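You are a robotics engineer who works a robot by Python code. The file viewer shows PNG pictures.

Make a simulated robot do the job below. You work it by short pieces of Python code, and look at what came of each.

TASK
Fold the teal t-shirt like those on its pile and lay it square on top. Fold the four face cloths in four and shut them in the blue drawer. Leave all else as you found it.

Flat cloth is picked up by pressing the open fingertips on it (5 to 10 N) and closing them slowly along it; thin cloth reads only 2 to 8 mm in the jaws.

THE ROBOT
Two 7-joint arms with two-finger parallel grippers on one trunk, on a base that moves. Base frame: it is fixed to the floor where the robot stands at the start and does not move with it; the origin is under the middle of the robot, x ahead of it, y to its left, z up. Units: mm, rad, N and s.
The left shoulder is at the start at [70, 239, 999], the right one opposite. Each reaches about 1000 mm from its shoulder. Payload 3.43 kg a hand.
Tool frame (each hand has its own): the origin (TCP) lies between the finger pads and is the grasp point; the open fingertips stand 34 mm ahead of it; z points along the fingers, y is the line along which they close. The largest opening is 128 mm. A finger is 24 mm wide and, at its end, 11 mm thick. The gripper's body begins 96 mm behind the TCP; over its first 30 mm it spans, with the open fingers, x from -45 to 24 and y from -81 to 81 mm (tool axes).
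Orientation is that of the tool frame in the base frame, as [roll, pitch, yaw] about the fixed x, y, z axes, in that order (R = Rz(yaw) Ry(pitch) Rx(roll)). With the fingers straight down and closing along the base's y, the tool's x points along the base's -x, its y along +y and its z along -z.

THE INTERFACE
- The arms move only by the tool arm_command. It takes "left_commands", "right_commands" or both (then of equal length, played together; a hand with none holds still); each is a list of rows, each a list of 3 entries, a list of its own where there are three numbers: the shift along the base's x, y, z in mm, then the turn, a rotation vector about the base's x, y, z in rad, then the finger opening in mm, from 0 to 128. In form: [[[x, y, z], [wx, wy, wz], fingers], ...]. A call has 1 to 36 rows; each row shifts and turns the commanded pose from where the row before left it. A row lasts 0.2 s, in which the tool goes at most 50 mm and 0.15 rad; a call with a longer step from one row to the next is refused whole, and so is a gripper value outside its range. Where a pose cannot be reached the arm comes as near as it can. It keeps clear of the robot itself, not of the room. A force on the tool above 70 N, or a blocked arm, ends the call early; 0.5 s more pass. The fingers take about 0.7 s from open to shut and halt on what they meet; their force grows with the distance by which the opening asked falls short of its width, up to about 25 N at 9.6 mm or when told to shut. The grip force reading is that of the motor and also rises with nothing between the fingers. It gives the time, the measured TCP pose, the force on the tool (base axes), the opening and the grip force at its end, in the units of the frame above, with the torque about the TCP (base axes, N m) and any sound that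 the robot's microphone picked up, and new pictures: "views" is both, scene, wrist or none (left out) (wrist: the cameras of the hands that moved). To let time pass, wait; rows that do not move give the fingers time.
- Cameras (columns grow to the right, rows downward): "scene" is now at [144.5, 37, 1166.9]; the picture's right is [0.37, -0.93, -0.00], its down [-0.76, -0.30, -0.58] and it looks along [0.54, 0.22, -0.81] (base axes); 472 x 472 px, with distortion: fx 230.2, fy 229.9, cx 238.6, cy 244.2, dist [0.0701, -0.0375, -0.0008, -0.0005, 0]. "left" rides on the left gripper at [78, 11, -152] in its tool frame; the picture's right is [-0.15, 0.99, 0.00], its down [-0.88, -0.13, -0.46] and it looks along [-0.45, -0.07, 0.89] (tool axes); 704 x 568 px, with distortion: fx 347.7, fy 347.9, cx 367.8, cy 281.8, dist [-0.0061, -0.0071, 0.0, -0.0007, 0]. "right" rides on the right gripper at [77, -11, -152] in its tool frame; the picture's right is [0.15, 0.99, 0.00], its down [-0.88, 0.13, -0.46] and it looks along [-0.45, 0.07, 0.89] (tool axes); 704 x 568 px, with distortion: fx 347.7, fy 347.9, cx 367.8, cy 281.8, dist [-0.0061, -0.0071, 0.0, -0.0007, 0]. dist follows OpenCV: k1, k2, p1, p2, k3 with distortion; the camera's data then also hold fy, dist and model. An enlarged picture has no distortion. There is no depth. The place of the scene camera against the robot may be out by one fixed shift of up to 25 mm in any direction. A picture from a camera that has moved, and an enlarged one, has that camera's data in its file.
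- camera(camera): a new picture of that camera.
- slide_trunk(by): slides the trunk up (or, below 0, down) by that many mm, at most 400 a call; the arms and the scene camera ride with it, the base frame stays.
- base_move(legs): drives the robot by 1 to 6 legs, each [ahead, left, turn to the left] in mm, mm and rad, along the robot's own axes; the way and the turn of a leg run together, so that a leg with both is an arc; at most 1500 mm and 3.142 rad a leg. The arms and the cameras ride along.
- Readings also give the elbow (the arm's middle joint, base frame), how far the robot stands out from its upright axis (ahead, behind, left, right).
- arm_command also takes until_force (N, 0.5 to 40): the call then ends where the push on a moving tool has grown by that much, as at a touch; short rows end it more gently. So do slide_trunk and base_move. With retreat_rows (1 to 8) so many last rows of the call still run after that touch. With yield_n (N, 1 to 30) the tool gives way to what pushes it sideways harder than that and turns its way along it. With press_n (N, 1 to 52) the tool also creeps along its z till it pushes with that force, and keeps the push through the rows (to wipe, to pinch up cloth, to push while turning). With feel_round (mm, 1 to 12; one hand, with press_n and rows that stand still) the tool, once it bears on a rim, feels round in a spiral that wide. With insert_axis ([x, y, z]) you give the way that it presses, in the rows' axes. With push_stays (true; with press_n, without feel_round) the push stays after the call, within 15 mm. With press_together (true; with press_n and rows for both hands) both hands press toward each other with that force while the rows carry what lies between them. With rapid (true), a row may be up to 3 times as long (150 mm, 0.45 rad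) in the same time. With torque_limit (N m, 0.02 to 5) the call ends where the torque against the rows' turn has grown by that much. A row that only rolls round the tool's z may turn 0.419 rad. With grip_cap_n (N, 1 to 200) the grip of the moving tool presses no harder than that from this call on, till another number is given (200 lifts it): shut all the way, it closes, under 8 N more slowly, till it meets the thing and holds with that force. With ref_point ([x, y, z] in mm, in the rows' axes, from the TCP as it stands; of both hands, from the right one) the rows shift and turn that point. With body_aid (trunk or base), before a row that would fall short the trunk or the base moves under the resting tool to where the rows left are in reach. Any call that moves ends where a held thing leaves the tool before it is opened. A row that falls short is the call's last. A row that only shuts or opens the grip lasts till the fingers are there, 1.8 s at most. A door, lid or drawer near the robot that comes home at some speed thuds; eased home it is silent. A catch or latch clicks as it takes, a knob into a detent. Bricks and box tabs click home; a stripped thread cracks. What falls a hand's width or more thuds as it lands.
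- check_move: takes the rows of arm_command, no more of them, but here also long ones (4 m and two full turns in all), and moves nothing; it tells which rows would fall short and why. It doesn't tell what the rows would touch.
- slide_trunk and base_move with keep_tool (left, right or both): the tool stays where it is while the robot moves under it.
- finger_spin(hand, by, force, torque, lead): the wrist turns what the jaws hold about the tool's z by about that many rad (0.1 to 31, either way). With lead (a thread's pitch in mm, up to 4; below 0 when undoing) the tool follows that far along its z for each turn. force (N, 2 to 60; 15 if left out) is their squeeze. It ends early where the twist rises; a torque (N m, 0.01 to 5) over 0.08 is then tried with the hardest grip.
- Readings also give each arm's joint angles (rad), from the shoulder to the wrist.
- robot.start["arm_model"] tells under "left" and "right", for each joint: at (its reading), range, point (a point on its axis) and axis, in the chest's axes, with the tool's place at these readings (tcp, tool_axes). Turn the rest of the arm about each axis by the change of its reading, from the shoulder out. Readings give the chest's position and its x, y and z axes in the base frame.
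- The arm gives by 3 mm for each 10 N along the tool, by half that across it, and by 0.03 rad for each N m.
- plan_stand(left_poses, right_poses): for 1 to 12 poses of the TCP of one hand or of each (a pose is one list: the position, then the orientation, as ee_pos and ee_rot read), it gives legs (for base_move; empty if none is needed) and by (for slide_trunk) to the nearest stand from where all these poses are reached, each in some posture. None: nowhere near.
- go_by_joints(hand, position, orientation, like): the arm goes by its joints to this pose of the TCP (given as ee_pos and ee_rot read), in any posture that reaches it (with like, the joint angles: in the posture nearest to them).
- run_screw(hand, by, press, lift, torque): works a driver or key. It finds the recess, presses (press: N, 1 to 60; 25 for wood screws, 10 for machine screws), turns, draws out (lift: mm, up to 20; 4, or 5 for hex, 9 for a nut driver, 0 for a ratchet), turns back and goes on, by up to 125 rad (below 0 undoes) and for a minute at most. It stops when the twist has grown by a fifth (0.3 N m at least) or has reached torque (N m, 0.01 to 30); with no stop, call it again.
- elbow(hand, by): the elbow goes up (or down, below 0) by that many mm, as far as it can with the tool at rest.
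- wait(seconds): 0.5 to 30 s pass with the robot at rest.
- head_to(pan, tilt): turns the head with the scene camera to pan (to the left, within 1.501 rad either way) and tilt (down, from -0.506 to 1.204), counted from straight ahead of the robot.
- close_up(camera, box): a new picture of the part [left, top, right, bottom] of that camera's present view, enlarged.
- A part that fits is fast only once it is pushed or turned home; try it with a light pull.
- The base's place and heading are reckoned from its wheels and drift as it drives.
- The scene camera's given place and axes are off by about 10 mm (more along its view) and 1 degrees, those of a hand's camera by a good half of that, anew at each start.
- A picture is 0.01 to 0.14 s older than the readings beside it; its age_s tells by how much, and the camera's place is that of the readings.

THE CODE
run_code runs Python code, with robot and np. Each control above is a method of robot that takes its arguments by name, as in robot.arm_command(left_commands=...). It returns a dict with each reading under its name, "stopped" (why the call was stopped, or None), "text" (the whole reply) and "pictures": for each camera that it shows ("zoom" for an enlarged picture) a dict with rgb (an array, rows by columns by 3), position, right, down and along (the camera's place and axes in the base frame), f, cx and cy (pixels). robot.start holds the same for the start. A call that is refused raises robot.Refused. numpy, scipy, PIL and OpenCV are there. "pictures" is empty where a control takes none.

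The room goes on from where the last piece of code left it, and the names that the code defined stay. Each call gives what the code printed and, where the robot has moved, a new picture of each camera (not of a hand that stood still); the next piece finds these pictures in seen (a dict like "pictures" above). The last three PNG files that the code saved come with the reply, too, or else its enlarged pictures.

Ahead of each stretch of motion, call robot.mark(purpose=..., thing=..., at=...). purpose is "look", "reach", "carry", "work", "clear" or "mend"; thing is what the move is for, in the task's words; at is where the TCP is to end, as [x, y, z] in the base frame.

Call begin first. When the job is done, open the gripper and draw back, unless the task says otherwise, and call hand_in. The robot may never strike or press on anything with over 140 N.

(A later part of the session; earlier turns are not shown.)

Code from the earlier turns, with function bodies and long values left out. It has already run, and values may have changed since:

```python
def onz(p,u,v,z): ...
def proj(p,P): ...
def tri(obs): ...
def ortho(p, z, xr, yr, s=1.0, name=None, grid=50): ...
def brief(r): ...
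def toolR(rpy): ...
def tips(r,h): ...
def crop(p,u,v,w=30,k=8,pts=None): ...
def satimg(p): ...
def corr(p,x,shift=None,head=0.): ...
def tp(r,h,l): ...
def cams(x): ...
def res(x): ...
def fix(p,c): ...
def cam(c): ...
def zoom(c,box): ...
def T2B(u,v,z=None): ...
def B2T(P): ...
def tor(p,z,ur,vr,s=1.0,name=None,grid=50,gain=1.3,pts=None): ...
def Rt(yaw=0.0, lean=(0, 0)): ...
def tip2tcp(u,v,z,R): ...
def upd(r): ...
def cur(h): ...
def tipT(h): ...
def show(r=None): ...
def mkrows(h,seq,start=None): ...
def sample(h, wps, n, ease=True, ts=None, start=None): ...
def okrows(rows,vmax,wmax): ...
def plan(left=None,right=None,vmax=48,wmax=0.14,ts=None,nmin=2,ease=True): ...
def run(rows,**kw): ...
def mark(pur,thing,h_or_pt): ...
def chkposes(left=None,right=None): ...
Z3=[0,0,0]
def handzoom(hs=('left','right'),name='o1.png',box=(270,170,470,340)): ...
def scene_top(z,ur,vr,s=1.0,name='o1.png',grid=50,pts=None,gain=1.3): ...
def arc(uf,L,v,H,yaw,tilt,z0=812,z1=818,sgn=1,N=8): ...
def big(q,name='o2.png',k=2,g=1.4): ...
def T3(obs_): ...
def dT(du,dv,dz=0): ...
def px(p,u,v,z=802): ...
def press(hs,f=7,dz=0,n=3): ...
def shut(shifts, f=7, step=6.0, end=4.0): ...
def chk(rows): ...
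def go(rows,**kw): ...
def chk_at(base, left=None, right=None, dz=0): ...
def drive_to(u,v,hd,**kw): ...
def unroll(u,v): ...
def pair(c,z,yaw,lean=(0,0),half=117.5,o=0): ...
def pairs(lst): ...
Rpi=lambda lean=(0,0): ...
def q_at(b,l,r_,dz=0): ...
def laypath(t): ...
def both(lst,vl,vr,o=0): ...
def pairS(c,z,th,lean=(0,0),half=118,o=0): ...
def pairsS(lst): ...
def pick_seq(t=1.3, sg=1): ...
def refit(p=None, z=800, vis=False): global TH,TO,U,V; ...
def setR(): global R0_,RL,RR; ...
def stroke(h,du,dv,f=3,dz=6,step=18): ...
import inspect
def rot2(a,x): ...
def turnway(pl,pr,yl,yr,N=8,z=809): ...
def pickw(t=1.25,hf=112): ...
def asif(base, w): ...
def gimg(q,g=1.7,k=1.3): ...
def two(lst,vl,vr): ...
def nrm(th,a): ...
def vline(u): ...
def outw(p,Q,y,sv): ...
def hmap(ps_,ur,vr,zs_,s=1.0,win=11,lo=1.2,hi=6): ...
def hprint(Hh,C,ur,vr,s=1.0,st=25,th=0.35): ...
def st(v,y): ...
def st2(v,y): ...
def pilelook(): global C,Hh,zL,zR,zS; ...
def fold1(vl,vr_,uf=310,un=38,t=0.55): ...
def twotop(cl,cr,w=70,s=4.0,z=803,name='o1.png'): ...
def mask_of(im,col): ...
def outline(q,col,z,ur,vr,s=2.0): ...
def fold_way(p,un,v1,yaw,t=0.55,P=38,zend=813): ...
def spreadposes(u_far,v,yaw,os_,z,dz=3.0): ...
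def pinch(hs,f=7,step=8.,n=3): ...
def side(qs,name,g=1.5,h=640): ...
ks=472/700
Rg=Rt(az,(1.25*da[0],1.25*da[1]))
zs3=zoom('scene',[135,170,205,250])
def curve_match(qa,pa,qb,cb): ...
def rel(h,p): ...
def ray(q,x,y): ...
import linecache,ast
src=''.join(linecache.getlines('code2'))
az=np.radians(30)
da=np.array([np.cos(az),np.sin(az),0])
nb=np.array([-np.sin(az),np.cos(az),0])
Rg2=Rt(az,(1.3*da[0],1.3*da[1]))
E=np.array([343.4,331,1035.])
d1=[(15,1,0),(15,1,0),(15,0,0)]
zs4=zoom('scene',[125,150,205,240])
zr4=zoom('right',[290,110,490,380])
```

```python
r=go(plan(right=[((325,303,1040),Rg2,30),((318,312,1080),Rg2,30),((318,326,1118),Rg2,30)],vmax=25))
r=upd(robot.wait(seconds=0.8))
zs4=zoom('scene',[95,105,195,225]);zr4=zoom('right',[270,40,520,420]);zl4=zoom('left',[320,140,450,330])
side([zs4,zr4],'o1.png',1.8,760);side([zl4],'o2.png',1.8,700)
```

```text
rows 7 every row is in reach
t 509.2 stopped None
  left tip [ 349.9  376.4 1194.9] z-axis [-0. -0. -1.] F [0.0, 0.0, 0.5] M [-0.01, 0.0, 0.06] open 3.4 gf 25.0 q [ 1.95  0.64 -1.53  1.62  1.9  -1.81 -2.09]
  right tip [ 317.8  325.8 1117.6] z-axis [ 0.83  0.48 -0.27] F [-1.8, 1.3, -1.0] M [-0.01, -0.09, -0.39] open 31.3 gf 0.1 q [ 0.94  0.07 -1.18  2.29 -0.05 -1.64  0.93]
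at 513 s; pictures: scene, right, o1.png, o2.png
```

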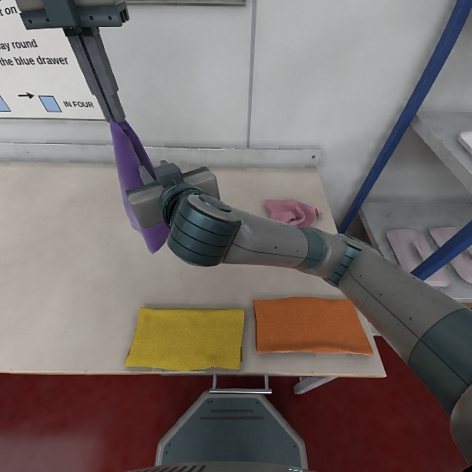

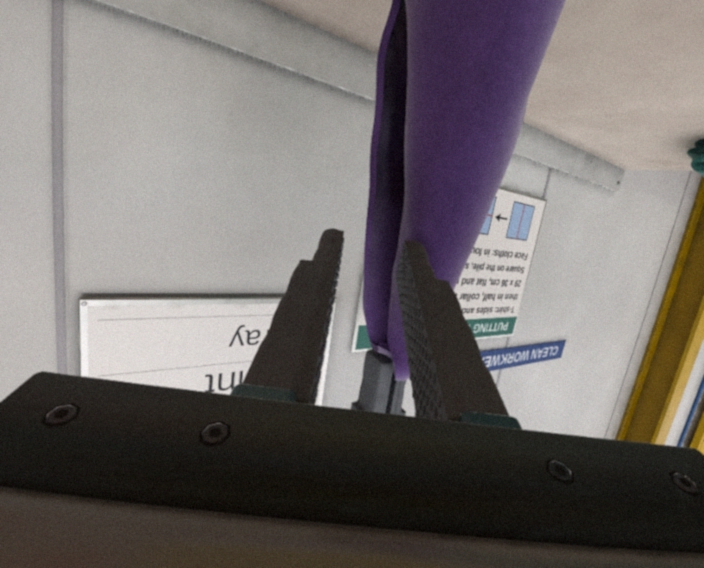

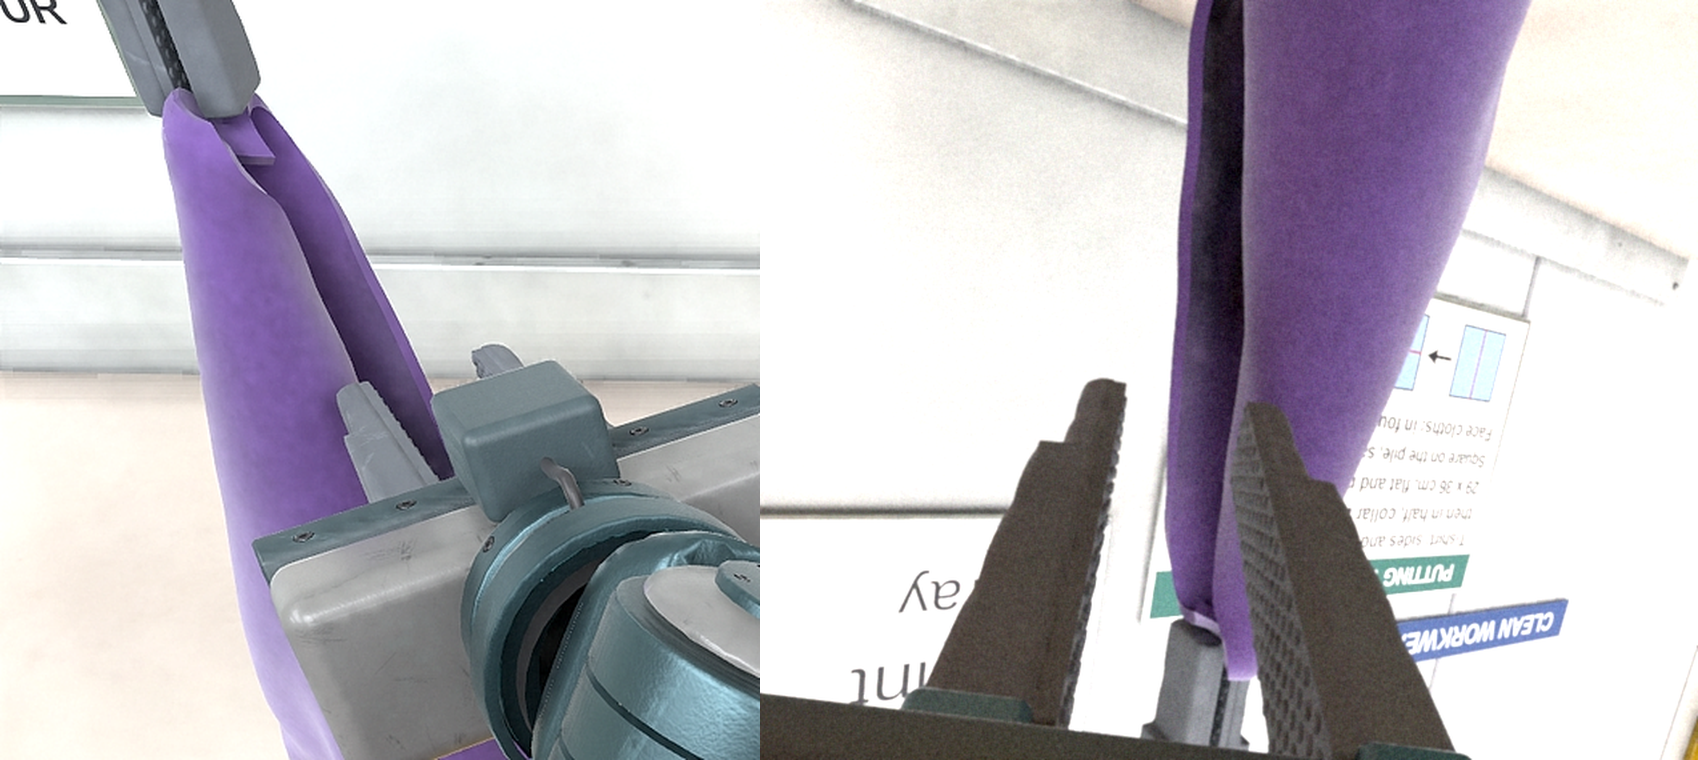

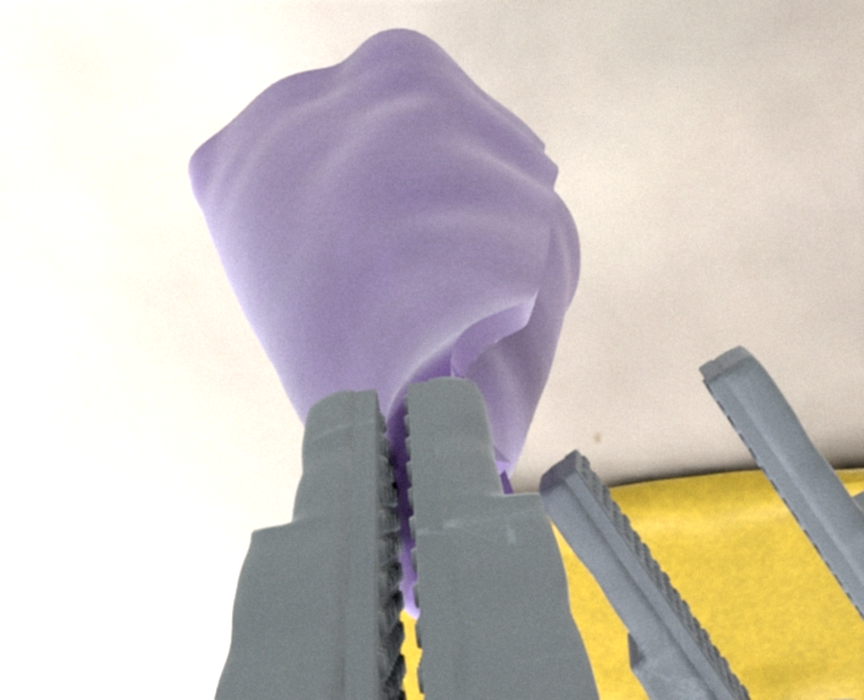

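```python
ks4=472/760;k4=zr4['rgb'].shape[0]/760
cbs=[(x*ks4,y*ks4) for x,y in [(290,140),(338,215),(370,280),(398,335),(428,402),(450,450)]]
for p in [(1172,520),(1174,460),(1177,400),(1181,340),(1183,280)]:
    m=curve_match(zr4,((p[0]-760)*k4,p[1]*k4),zs4,cbs);print('edge',m,rel('right',m[0]))
cb2=[(x*ks4,y*ks4) for x,y in [(275,200),(300,260),(325,320),(352,375),(380,430)]]
for p in [(1218,560),(1226,490),(1236,420),(1243,350)]:
    m=curve_match(zr4,((p[0]-760)*k4,p[1]*k4),zs4,cb2);print('inner',m,rel('right',m[0]))
```

```text
edge (array([ 344.8,  346.3, 1150.9]), [0.0, 0.0]) [-41.3   4.1  23.3]
edge (array([ 343.8,  342.6, 1130.3]), [0.0, 0.0]) [-20.8   1.5  26.2]
edge (array([ 342.2,  339.2, 1110.8]), [0.0, 0.0]) [-1.1 -0.6 28.4]
edge (array([ 343. ,  337.6, 1092.5]), [0.0, 0.0]) [16.5 -2.3 33.2]
edge (array([ 347.3,  337.7, 1074.5]), [0.0, 0.0]) [32.9 -4.4 41.6]
inner (array([ 333. ,  359.1, 1161.3]), [0.0, 0.0]) [-50.4  21.1  16.8]
inner (array([ 335.7,  359.5, 1137.9]), [0.0, 0.0]) [-28.5  20.1  25.5]
inner (array([ 330.3,  354.2, 1113.9]), [0.0, 0.0]) [-3.4 18.3 24.9]
inner (array([ 333.8,  354.2, 1092.7]), [0.6, 0.6]) [16.2 16.6 33.5]
at 513 s; pictures: none, as the robot has not moved
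```

```python
P,R_,_=cur('right')
def tm(x,y,z): return list(map(float,R_@np.array([x,y,z])))
r=go({'right':[[tm(0,-9,6),Z3,30],[tm(0,-3.3,12),Z3,30],[tm(0,0,18),Z3,30],[tm(0,0,18),Z3,30]]})
zs4=zoom('scene',[95,105,195,225]);zr4=zoom('right',[270,40,520,420]);zl4=zoom('left',[320,140,450,330])
side([zs4,zr4],'o1.png',1.8,760);side([zl4],'o2.png',1.8,700)
```

```text
rows 4 every row is in reach
t 516.5 stopped None
  left tip [ 350.   376.5 1194.9] z-axis [-0. -0. -1.] F [0.0, -0.1, 0.2] M [0.01, -0.03, 0.06] open 3.4 gf 25.2 q [ 1.95  0.64 -1.53  1.62  1.9  -1.81 -2.09]
  right tip [ 369.   341.1 1103.1] z-axis [ 0.84  0.48 -0.27] F [-2.1, 1.1, -0.6] M [-0.07, -0.04, -0.39] open 31.3 gf 0.1 q [ 0.95  0.09 -1.16  2.13 -0.03 -1.48  0.93]
at 519 s; pictures: scene, right, o1.png, o2.png
```

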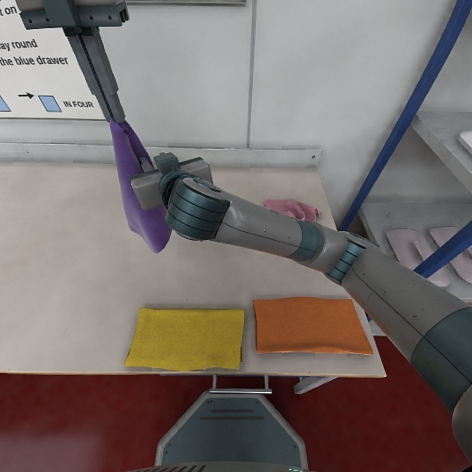

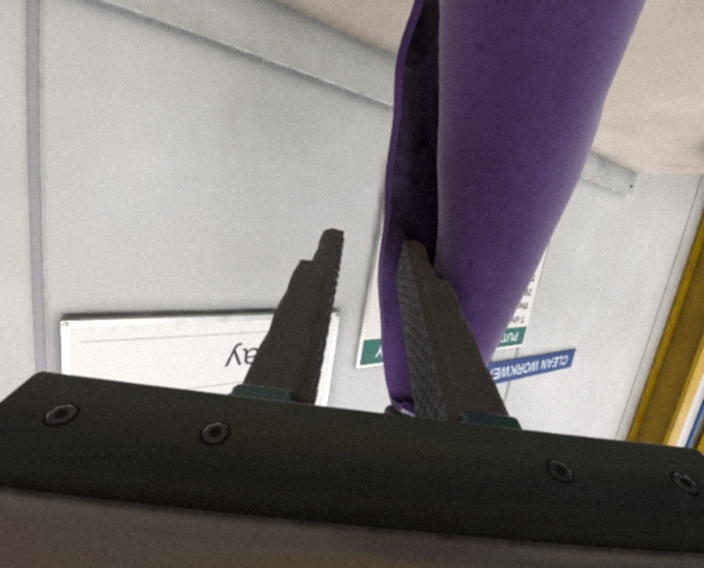

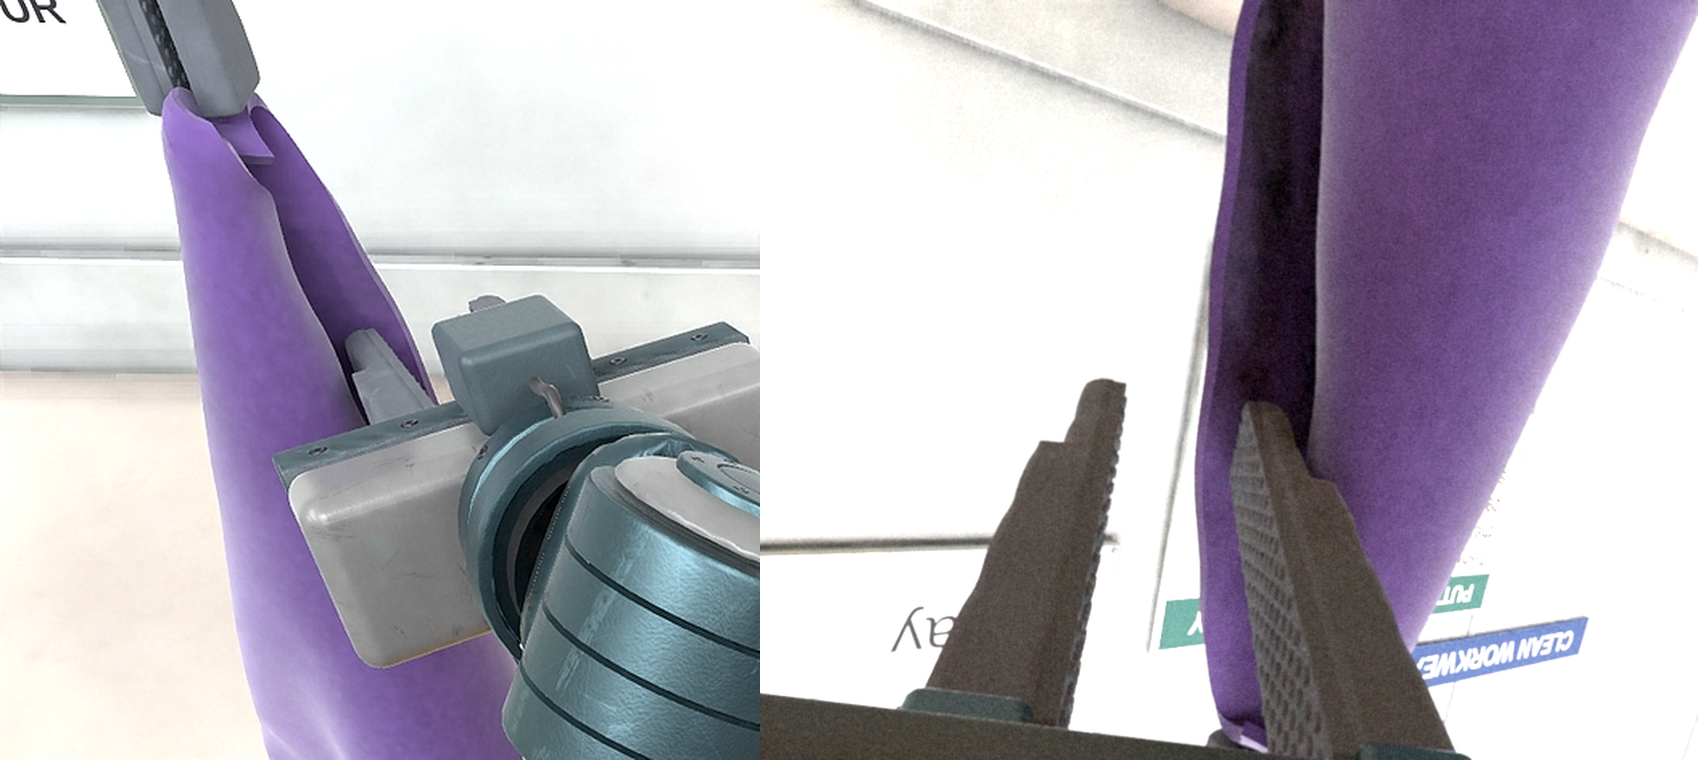

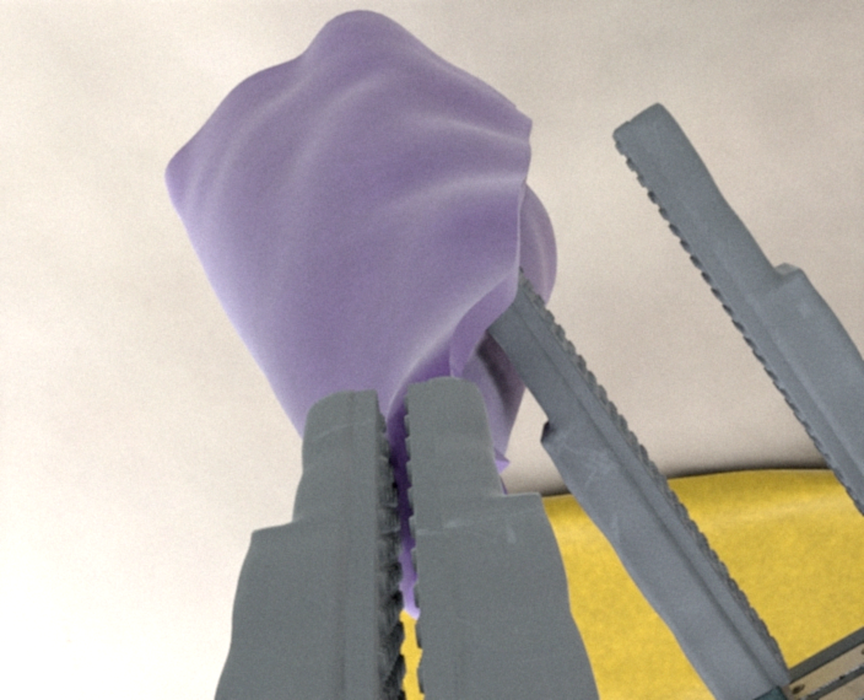

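```python
r=go(plan(right=[((375,330,1070),Rg2,30),((379,320,1025),Rg2,30)],vmax=16))
zs4=zoom('scene',[105,125,215,245]);zr4=zoom('right',[270,60,520,400]);zl4=zoom('left',[320,120,480,330])
side([zs4,zr4],'o1.png',1.8,760);side([zl4],'o2.png',1.8,700)
```

```text
rows 7 every row is in reach
t 520.6 stopped None
  left tip [ 349.9  376.5 1195. ] z-axis [-0. -0. -1.] F [0.1, -0.2, -0.1] M [0.01, 0.01, 0.06] open 3.4 gf 25.0 q [ 1.95  0.64 -1.53  1.62  1.9  -1.81 -2.09]
  right tip [ 378.5  320.2 1024.5] z-axis [ 0.83  0.48 -0.27] F [-2.5, 1.4, -0.4] M [-0.08, -0.05, -0.51] open 31.3 gf 0.0 q [ 0.83  0.19 -1.22  2.09 -0.14 -1.3   0.97]
at 521 s; pictures: scene, right, o1.png, o2.png
```

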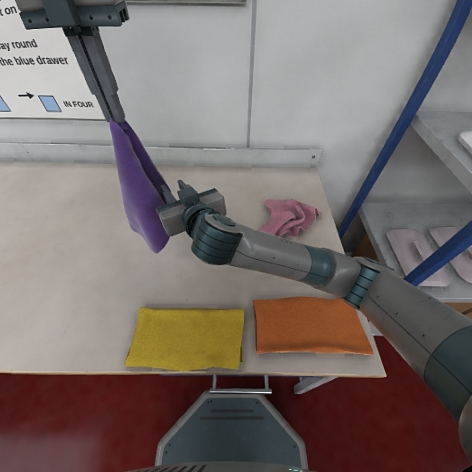

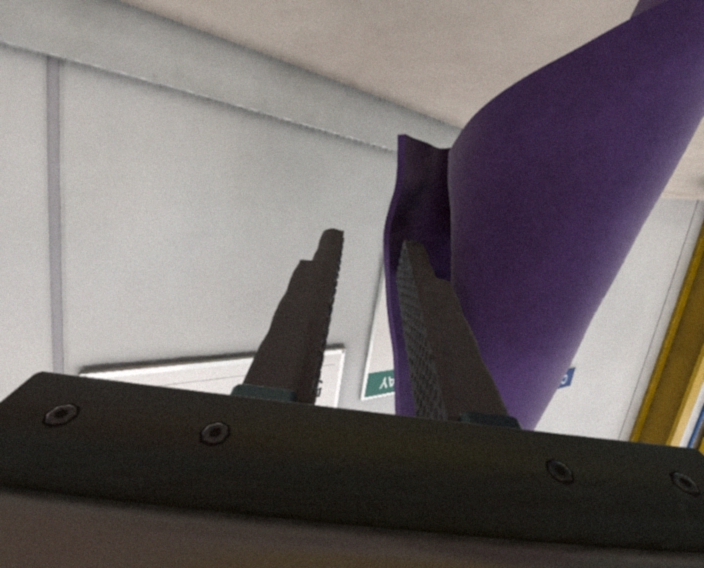

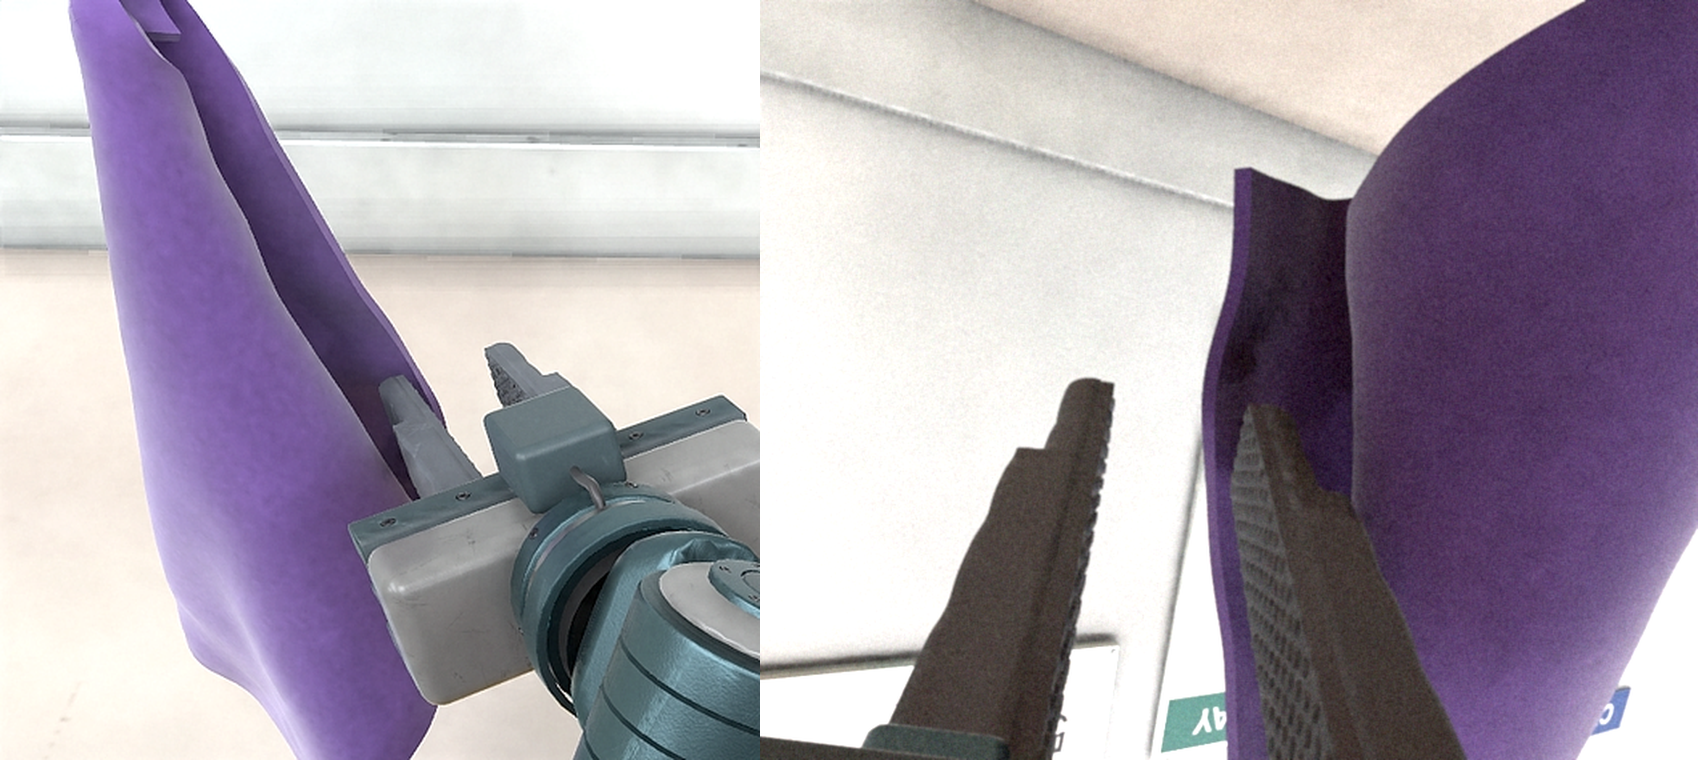

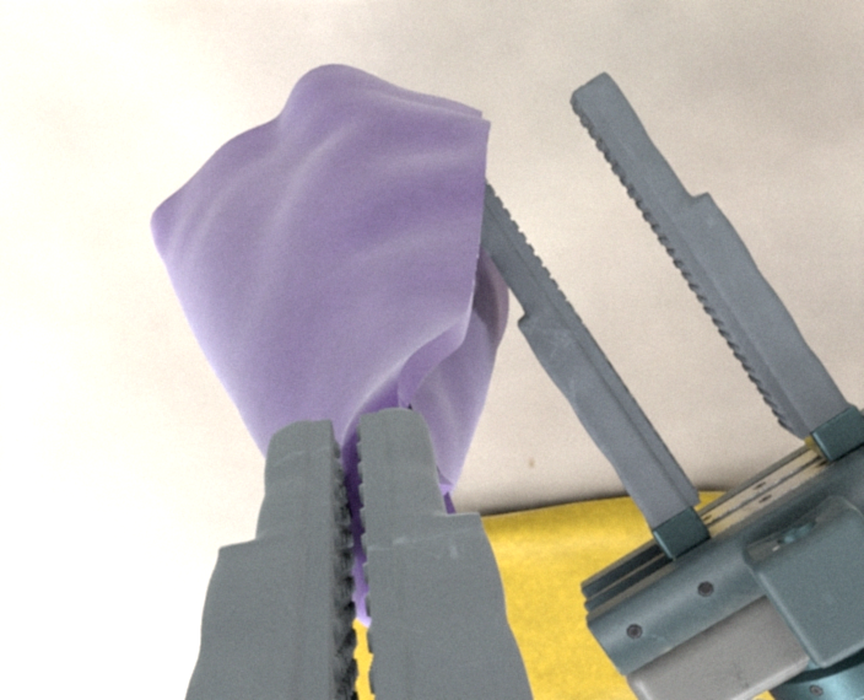

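```python
k4=zr4['rgb'].shape[0]/760;kl=zl4['rgb'].shape[0]/700
cl=[(x*kl,y*kl) for x,y in [(400,88),(440,102),(481,112),(489,122),(486,180),(478,260),(468,330)]]
for p in [(1243,169),(1240,260),(1222,320),(1208,400),(1212,480),(1222,600)]:
    m=curve_match(zr4,((p[0]-760)*k4,p[1]*k4),zl4,cl);print('edge(L)',m,rel('right',m[0]))
cbs=[(x*ks4,y*ks4) for x,y in [(280,150),(335,255),(385,325),(420,375),(442,420),(447,460)]]
for p in [(1208,400),(1212,480),(1222,600),(1230,700)]:
    m=curve_match(zr4,((p[0]-760)*k4,p[1]*k4),zs4,cbs);print('edge(S)',m,rel('right',m[0]))
for p in [(1290,185),(1335,202)]:
    m=curve_match(zr4,((p[0]-760)*k4,p[1]*k4),zl4,[(x*kl,y*kl) for x,y in [(335,65),(400,88),(440,102),(481,112),(489,122)]]);print('bottom',m,rel('right',m[0]))
```

```text
edge(L) (array([379.7, 328.6, 959.2]), [0.1, 0.1]) [61.5  6.9 22.5]
edge(L) (array([383.8, 335.2, 978.9]), [0.1, 0.1]) [40.7 10.5 23.9]
edge(L) (array([384.1, 332.9, 994.2]), [0.0, 0.0]) [26.2  8.3 18.9]
edge(L) (array([ 379. ,  329.1, 1014.2]), [0.0, 0.0]) [8.6 7.5 7.5]
edge(L) (array([ 391.6,  344. , 1037.3]), [0.0, 0.0]) [-18.6  14.   19. ]
edge(L) (array([ 369.4,  337.1, 1064.2]), [0.0, 0.0]) [-38.5  19.1 -10.1]
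edge(S) (array([ 382.9,  331.8, 1014.5]), [0.0, 0.0]) [ 7.   7.9 11.9]
edge(S) (array([ 376.3,  332.4, 1034.1]), [0.0, 0.0]) [-10.4  11.7   1.5]
edge(S) (array([ 395.1,  358. , 1075.2]), [0.0, 0.0]) [-57.8  24.3  18.5]
edge(S) (array([ 375.3,  351.2, 1097.4]), [0.0, 0.0]) [-73.7  28.3  -7.2]
bottom (array([388.6, 350.5, 957. ]), [0.0, 0.0]) [58.6 21.3 41.1]
bottom (array([398.1, 373.7, 955.3]), [1.4, 1.4]) [54.9 36.7 60.7]
at 521 s; pictures: none, as the robot has not moved
```

```python
def azR(a,t=1.3): a=np.radians(a);return Rt(a,(t*np.cos(a),t*np.sin(a)))
def aztip(pin,a,o,z): a=np.radians(a);return (pin[0]+o/2*np.sin(a),pin[1]-o/2*np.cos(a),z)   # pin: inner face of the left finger's tip
w=[(aztip((372,334),48,30,1012),azR(48),30),(aztip((376,340),66,30,992),azR(66),30),(aztip((381,350),70,30,971),azR(70),30)]
r=go(plan(right=w,vmax=20,wmax=0.09))
zs4=zoom('scene',[125,145,225,255]);zr4=zoom('right',[270,130,480,380]);zl4=zoom('left',[340,110,500,300])
side([zs4,zr4],'o1.png',1.8,760);side([zl4],'o2.png',1.8,700)
```

```text
rows 10 every row is in reach
t 523.4 stopped None
  left tip [ 350.   376.  1195.2] z-axis [-0. -0. -1.] F [0.0, -0.4, 0.0] M [0.05, -0.02, 0.05] open 3.4 gf 25.5 q [ 1.95  0.64 -1.53  1.62  1.9  -1.81 -2.09]
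  right tip [395.9 344.4 971.8] z-axis [ 0.33  0.91 -0.26] F [-0.6, 2.6, 1.2] M [-0.38, 0.05, -0.16] open 31.3 gf 0.0 q [ 1.2   0.42 -1.58  1.73  0.58 -0.2   0.65]
at 523 s; pictures: scene, right, o1.png, o2.png
```

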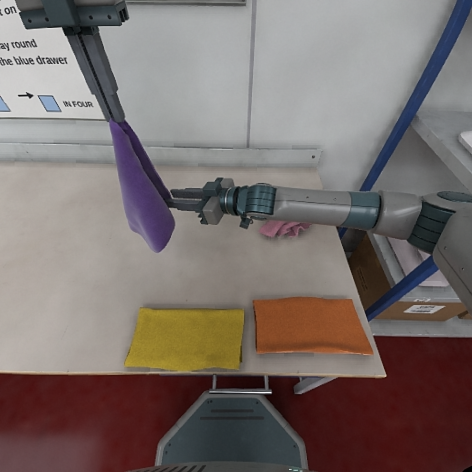

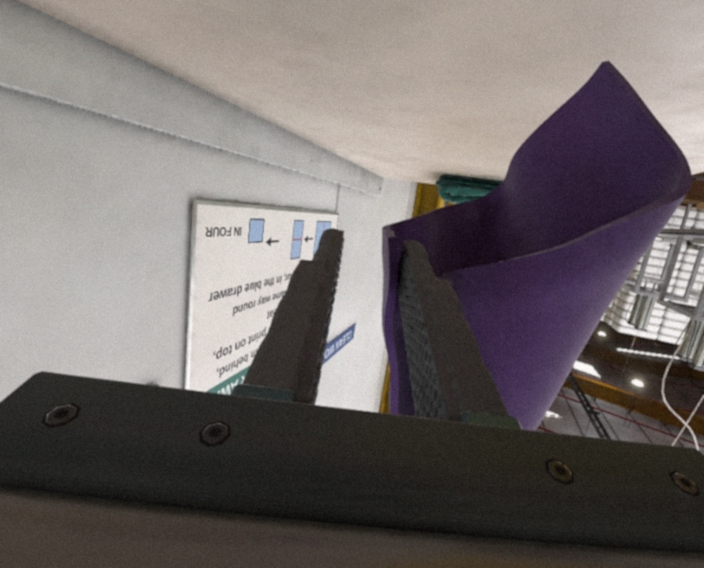

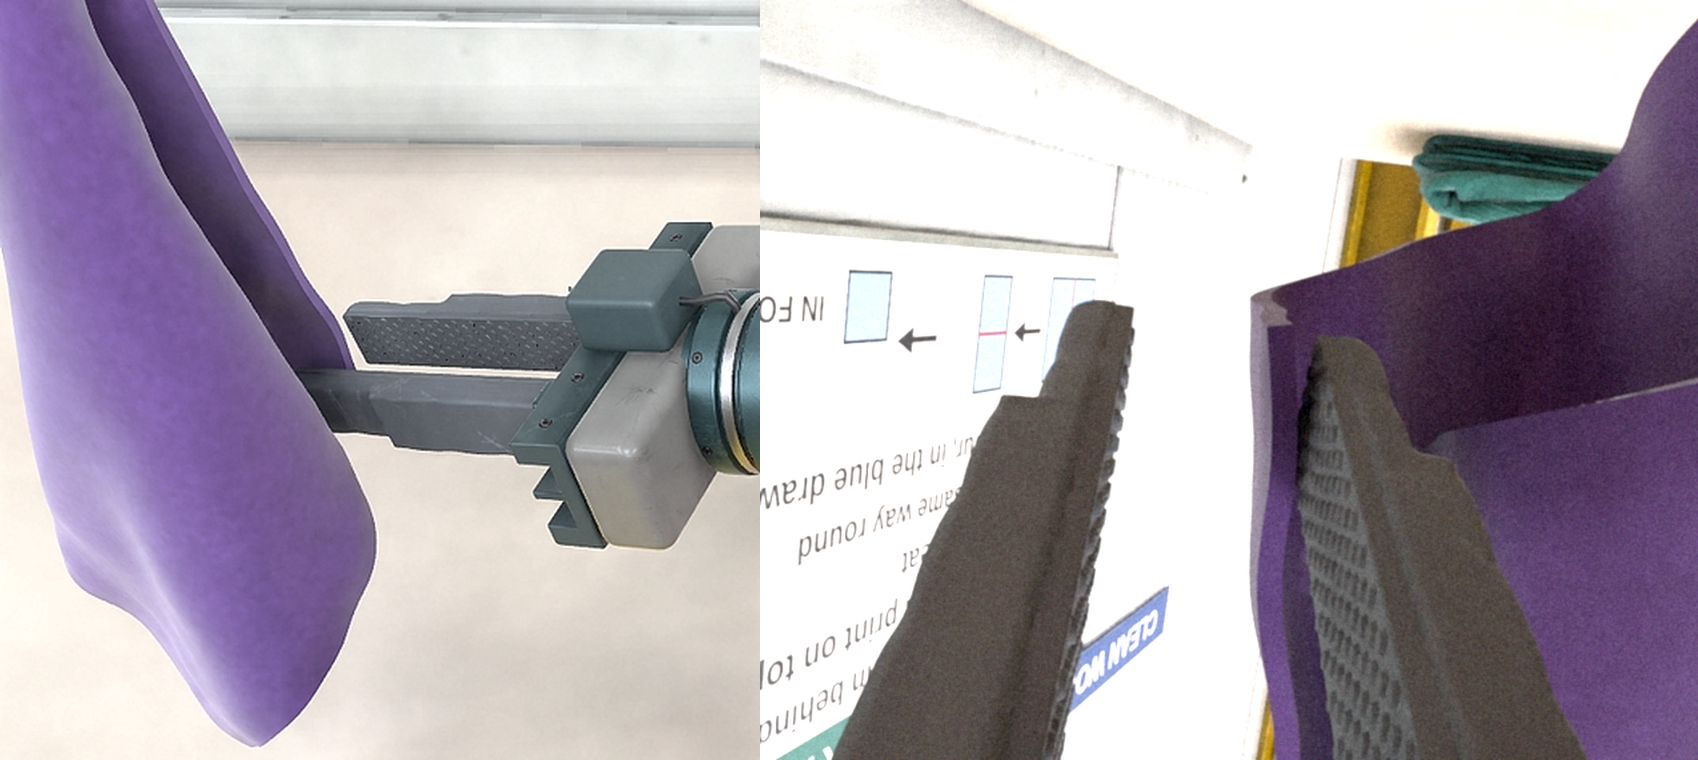

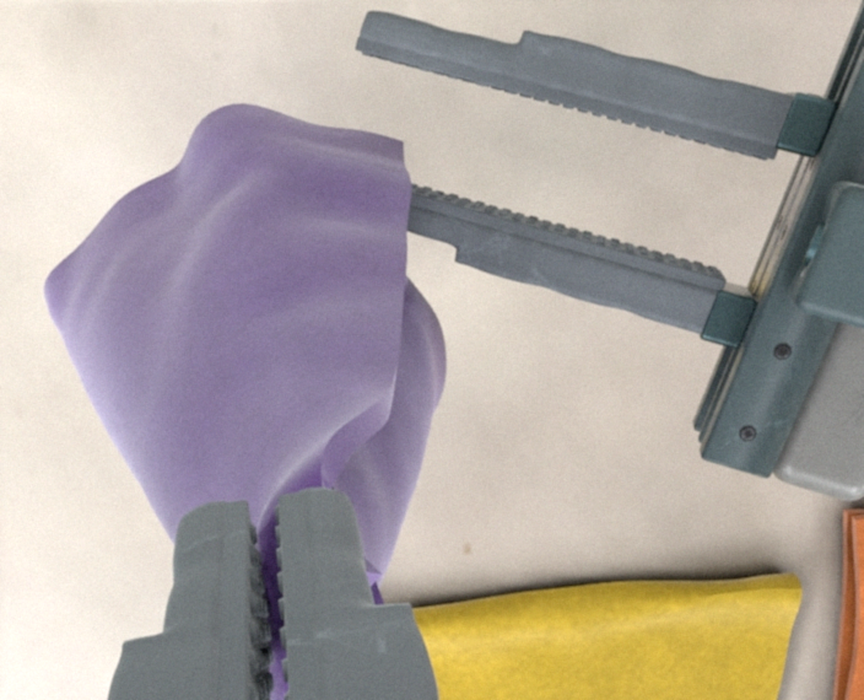

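```python
P,R_,_=cur('right')
r=go({'right':[[tm(0,5,0),Z3,19],[tm(0,5,0),Z3,8],[tm(0,2,0),Z3,0],[Z3,Z3,0]]})
zr4=zoom('right',[270,130,480,380]);zl4=zoom('left',[340,110,500,300]);side([zr4,zl4],'o2.png',1.8,600)
if r['right_opening']>1.2:
    mark('work','purple face cloth: spread it',(330,150,1085))
    L=[((345,385,1160),Rt(-2.2),0),((335,392,1110),Rt(-1.0),0),((330,392,1085),Rt(-0.1),0)]
    R=[((375,275,1000),Rt(np.radians(78),(0.2,0.9)),0),((345,205,1050),Rt(np.radians(86),(0.05,0.35)),0),((330,163,1085),Rt(np.pi/2,(0,-0.05)),0)]
    r=go(plan(left=L,right=R,ts=[1,2,3],vmax=30,wmax=0.14))
    zs4=zoom('scene',[100,120,290,310]);big(zs4,'o1.png',2,1.5)
```

```text
rows 4 every row is in reach
t 524.3 stopped None
  left tip [ 349.9  376.  1195.2] z-axis [-0. -0. -1.] F [0.0, 0.1, 0.2] M [-0.03, -0.02, 0.04] open 3.4 gf 25.5 q [ 1.95  0.64 -1.53  1.62  1.9  -1.81 -2.09]
  right tip [385.3 348.2 971.4] z-axis [ 0.33  0.9  -0.27] F [-0.4, 2.6, 1.1] M [-0.37, 0.06, -0.12] open 3.1 gf 15.1 q [ 1.17  0.42 -1.56  1.76  0.56 -0.23  0.65]
rows 31 every row is in reach
t 533.1 stopped None
  left tip [ 329.2  391.5 1084.7] z-axis [-0.   -0.01 -1.  ] F [-0.1, -2.1, 0.7] M [-0.01, -0.11, -0.07] open 3.4 gf 24.8 q [ 2.02  0.71 -1.91  1.83  1.9  -1.46  0.92]
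  right tip [ 329.   163.7 1085.1] z-axis [-0.01 -0.05 -1.  ] F [-0.2, 1.9, -0.6] M [-0.01, 0.0, -0.05] open 3.1 gf 16.1 q [ 2.38 -0.03 -2.46  1.62 -0.58  0.98  2.48]
at 534 s; pictures: scene, right, left, o2.png, o1.png
```

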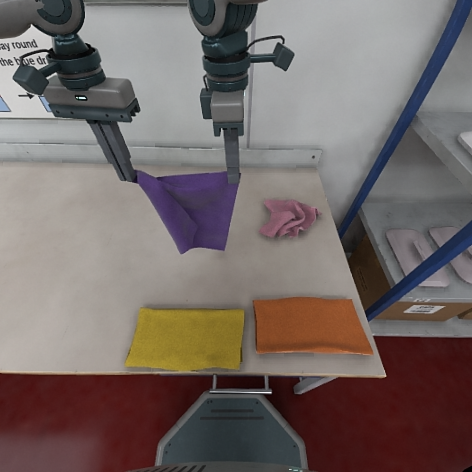

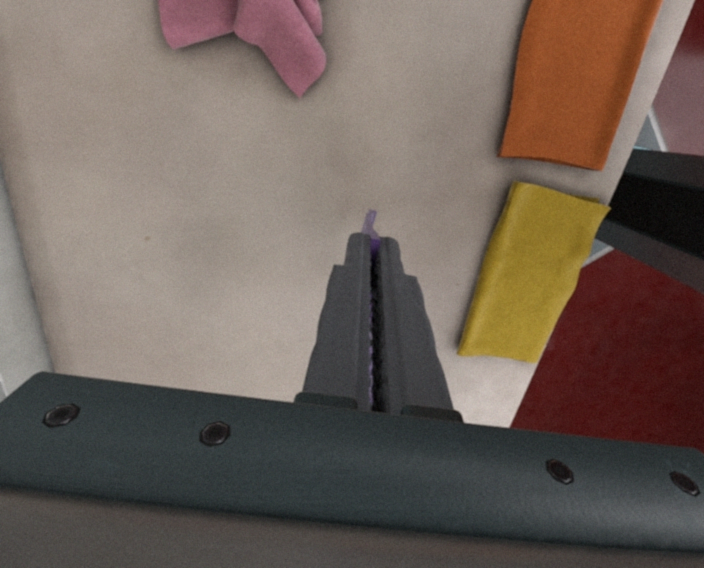

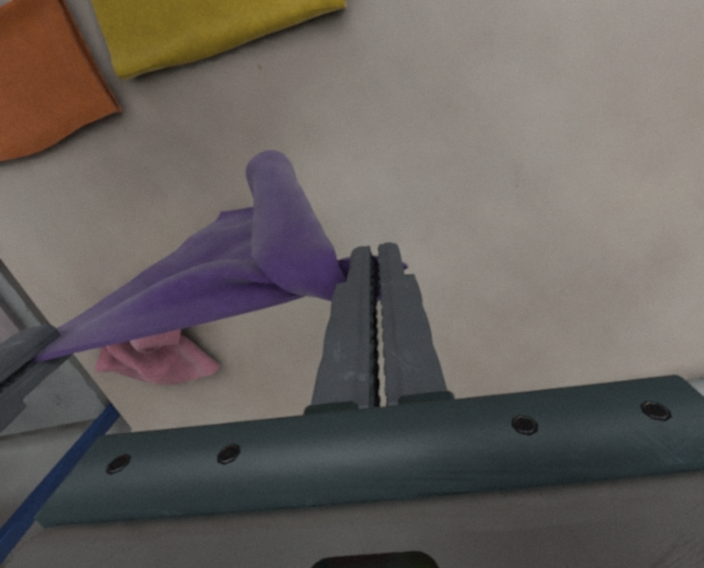

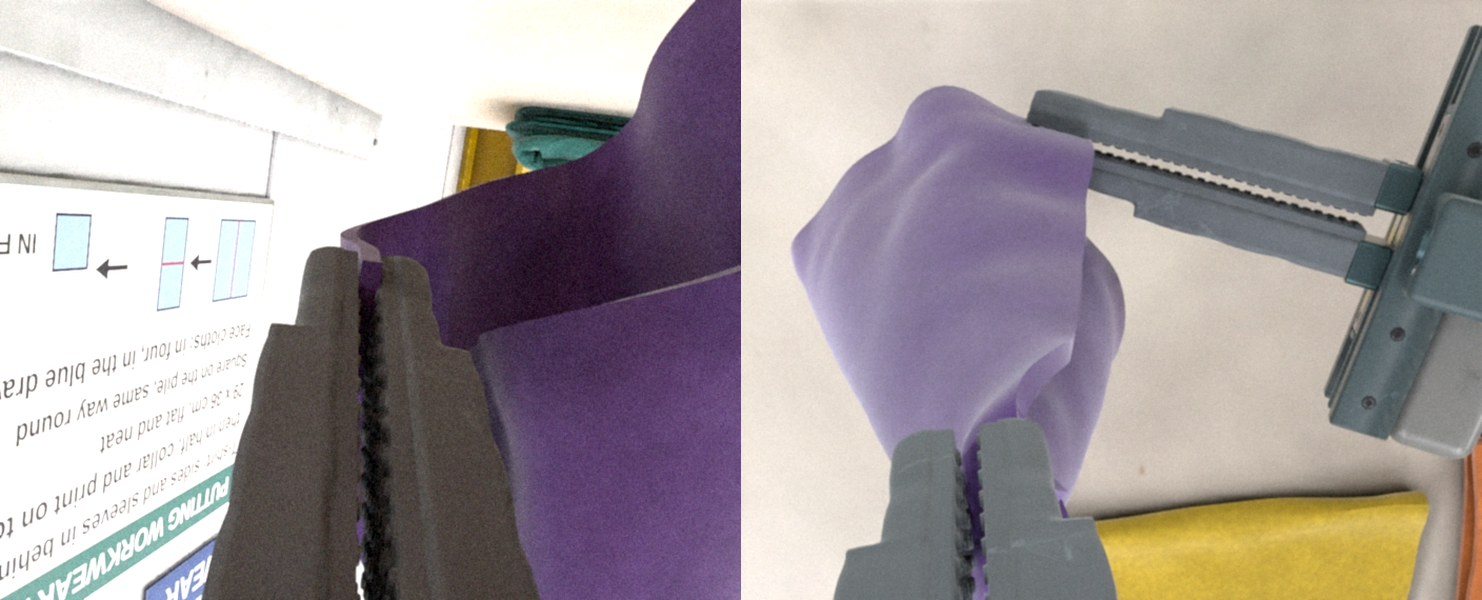

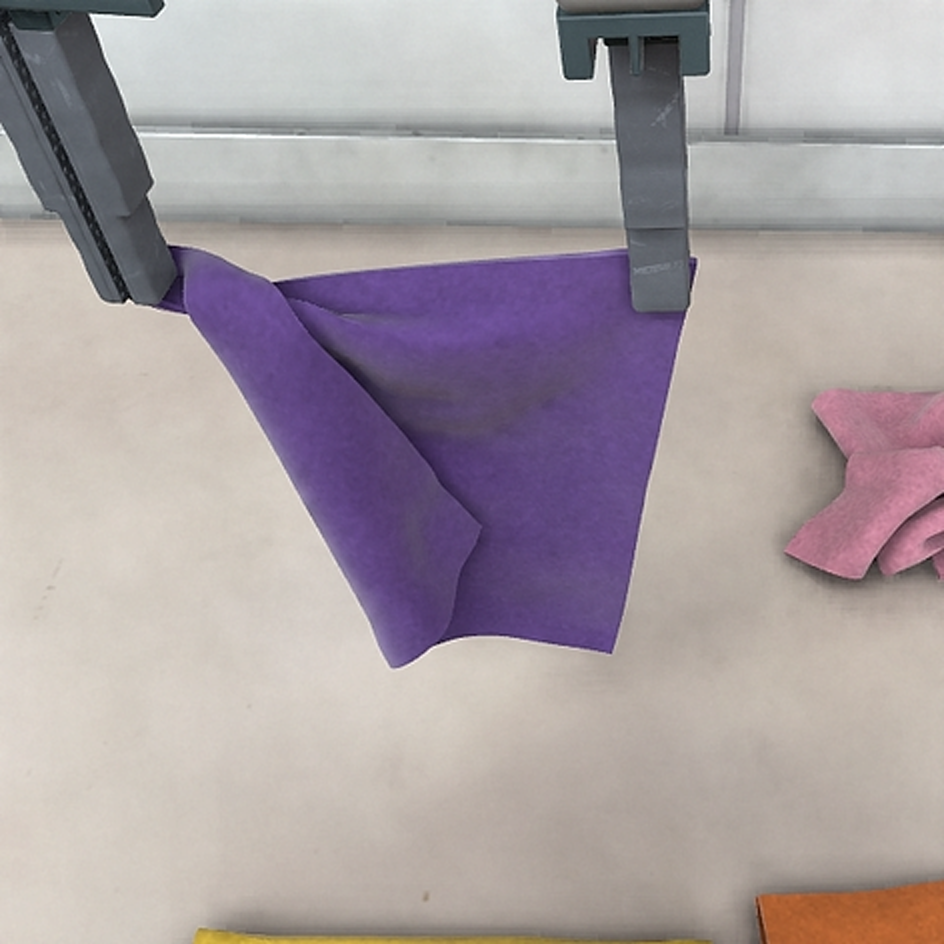

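```python
mark('mend','purple face cloth: unwind the left corner',(330,392,1085))
rows={'left':[[Z3,[0,0,-0.33],0]]*11}
r=go(rows)
zs4=zoom('scene',[100,120,290,310]);big(zs4,'o1.png',2,1.5)
```

```text
rows 11 every row is in reach
t 536.9 stopped None
  left tip [ 330.3  391.8 1084.7] z-axis [ 0. -0. -1.] F [0.3, -2.2, 0.2] M [0.02, -0.06, 0.07] open 2.9 gf 24.6 q [ 1.81  0.74 -1.6   1.83  1.77 -1.65 -2.65]
  right tip [ 329.2  164.1 1085.3] z-axis [-0.01 -0.05 -1.  ] F [-0.3, 1.6, -0.7] M [0.06, 0.03, -0.08] open 3.1 gf 15.0 q [ 2.38 -0.03 -2.46  1.62 -0.58  0.98  2.48]
at 538 s; pictures: scene, left, o1.png
```

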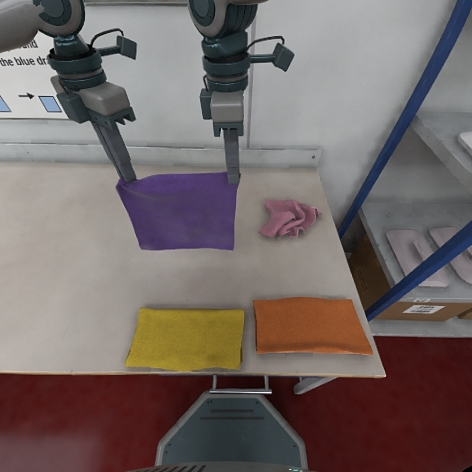

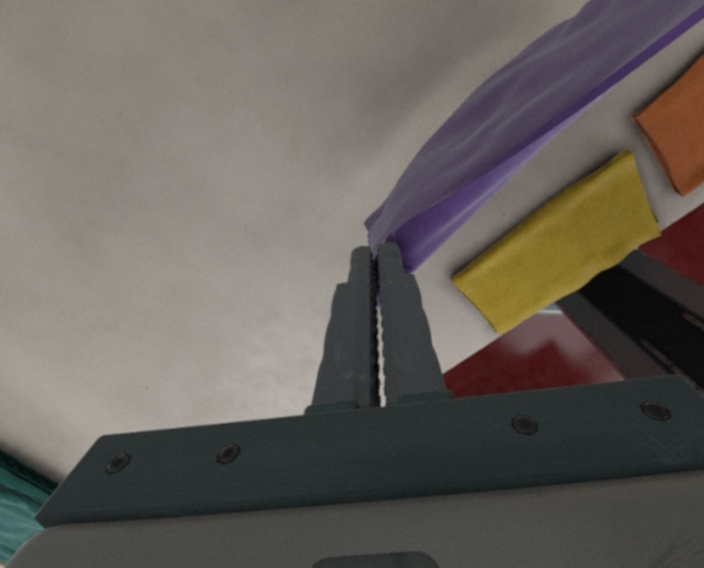

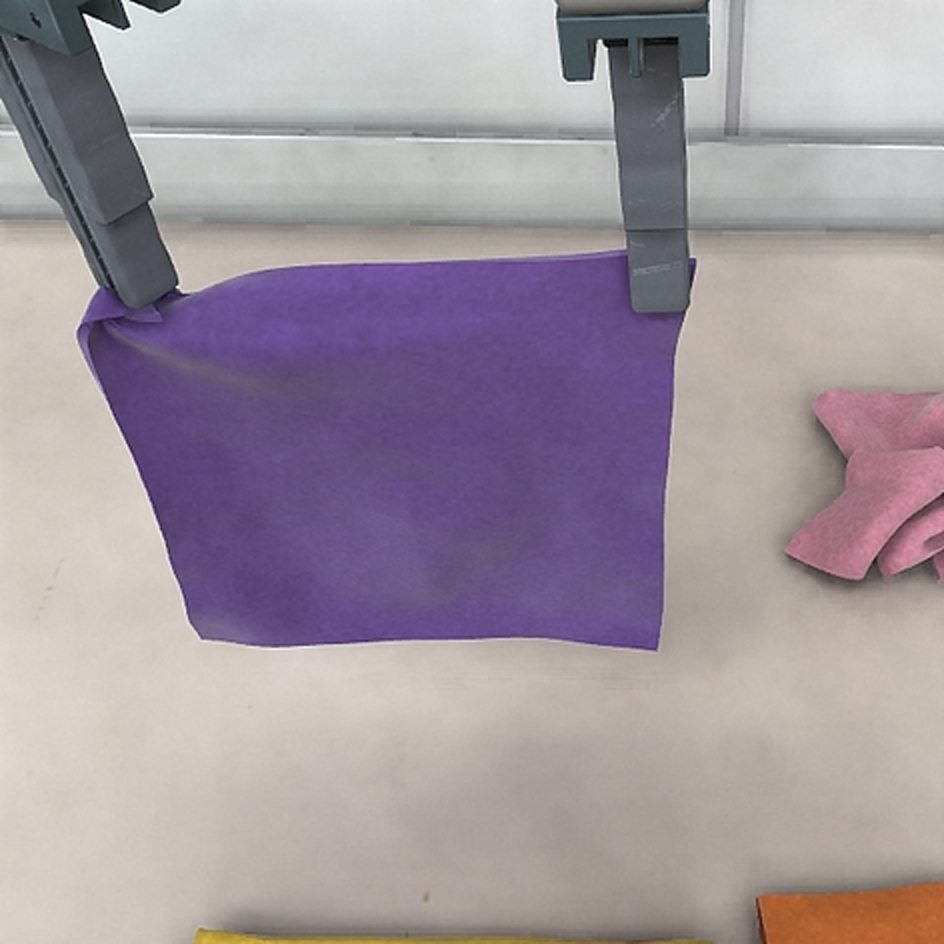

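```python
yl=-3.73-0.2
lst=[(400,1088,0),(462,1078,0),(445,1045,0.1),(380,978,0.25),(310,908,0.4),(250,850,0.5),(218,826,0.55)]
L=[((u,392,z+4),Rt(yl,(t*0.3,0)),0) for u,z,t in lst];R=[((u+2,162,z),Rt(np.pi/2,(t,0)),0) for u,z,t in lst]
mark('work','purple face cloth: lay it flat',L[-1][0])
rows=plan(left=L,right=R,vmax=30)
r=go(rows)
q=scene_top(804,(130,560),(60,500),s=2,name='o1.png');handzoom(name='o2.png',box=(200,100,540,380))
```

```text
rows 22 left hand would fall short: row 5, 6, 7 (row 5: joint 7 at its end (1 is at the shoulder); short by 22.0 mm and 0.0 rad; another posture of the arm reaches the last pose; with body_aid the robot looks for a place from which the rows are in reach)
right hand would fall short: row 22 (row 22: joint 5, 6, 7 at its end (1 is at the shoulder); short by 9.0 mm and 0.017 rad; another posture of the arm reaches the last pose; with body_aid the robot looks for a place from which the rows are in reach)
Traceback (most recent call last):
  File "code164", line 6, in <module>
    r=go(rows)
  File "code31", line 16, in go
    assert chk(rows),'not in reach'
           ~~~^^^^^^
AssertionError: not in reach
at 539 s; pictures: scene
```

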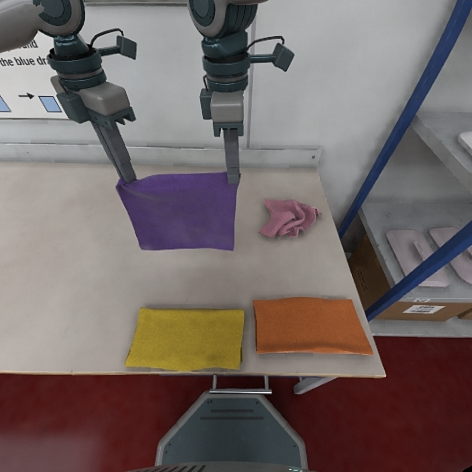

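```python
lst=[(400,1088,0,-3.65),(466,1078,0,-3.55),(450,1045,0.08,-3.6),(385,978,0.2,-3.8),(315,908,0.3,-4.05),(256,850,0.36,-4.3),(224,824,0.38,-4.45)]
L=[((u,392,z+6),Rt(y,(t*0.3,0)),0) for u,z,t,y in lst];R=[((u+2,162,z),Rt(np.pi/2,(t,0)),0) for u,z,t,y in lst]
rows=plan(left=L,right=R,vmax=30)
r=go(rows)
q=scene_top(804,(130,560),(60,500),s=2,name='o1.png');handzoom(name='o2.png',box=(200,100,540,380))
```

```text
rows 22 every row is in reach
t 545.9 stopped None
  left tip [224.8 390.5 830.6] z-axis [ 0.12 -0.01 -0.99] F [0.7, -3.6, 0.4] M [-0.23, -0.08, 0.04] open 2.7 gf 25.0 q [ 1.46  0.84 -1.88  2.24  1.13 -1.29 -2.98]
  right tip [226.3 161.9 823.6] z-axis [ 0.37  0.01 -0.93] F [-1.3, 4.1, -0.6] M [0.05, 0.01, -0.03] open 3.1 gf 15.0 q [ 0.76  0.26 -1.23  2.18 -2.65  2.01  3.01]
at 546 s; pictures: scene, right, left, o1.png, o2.png
```

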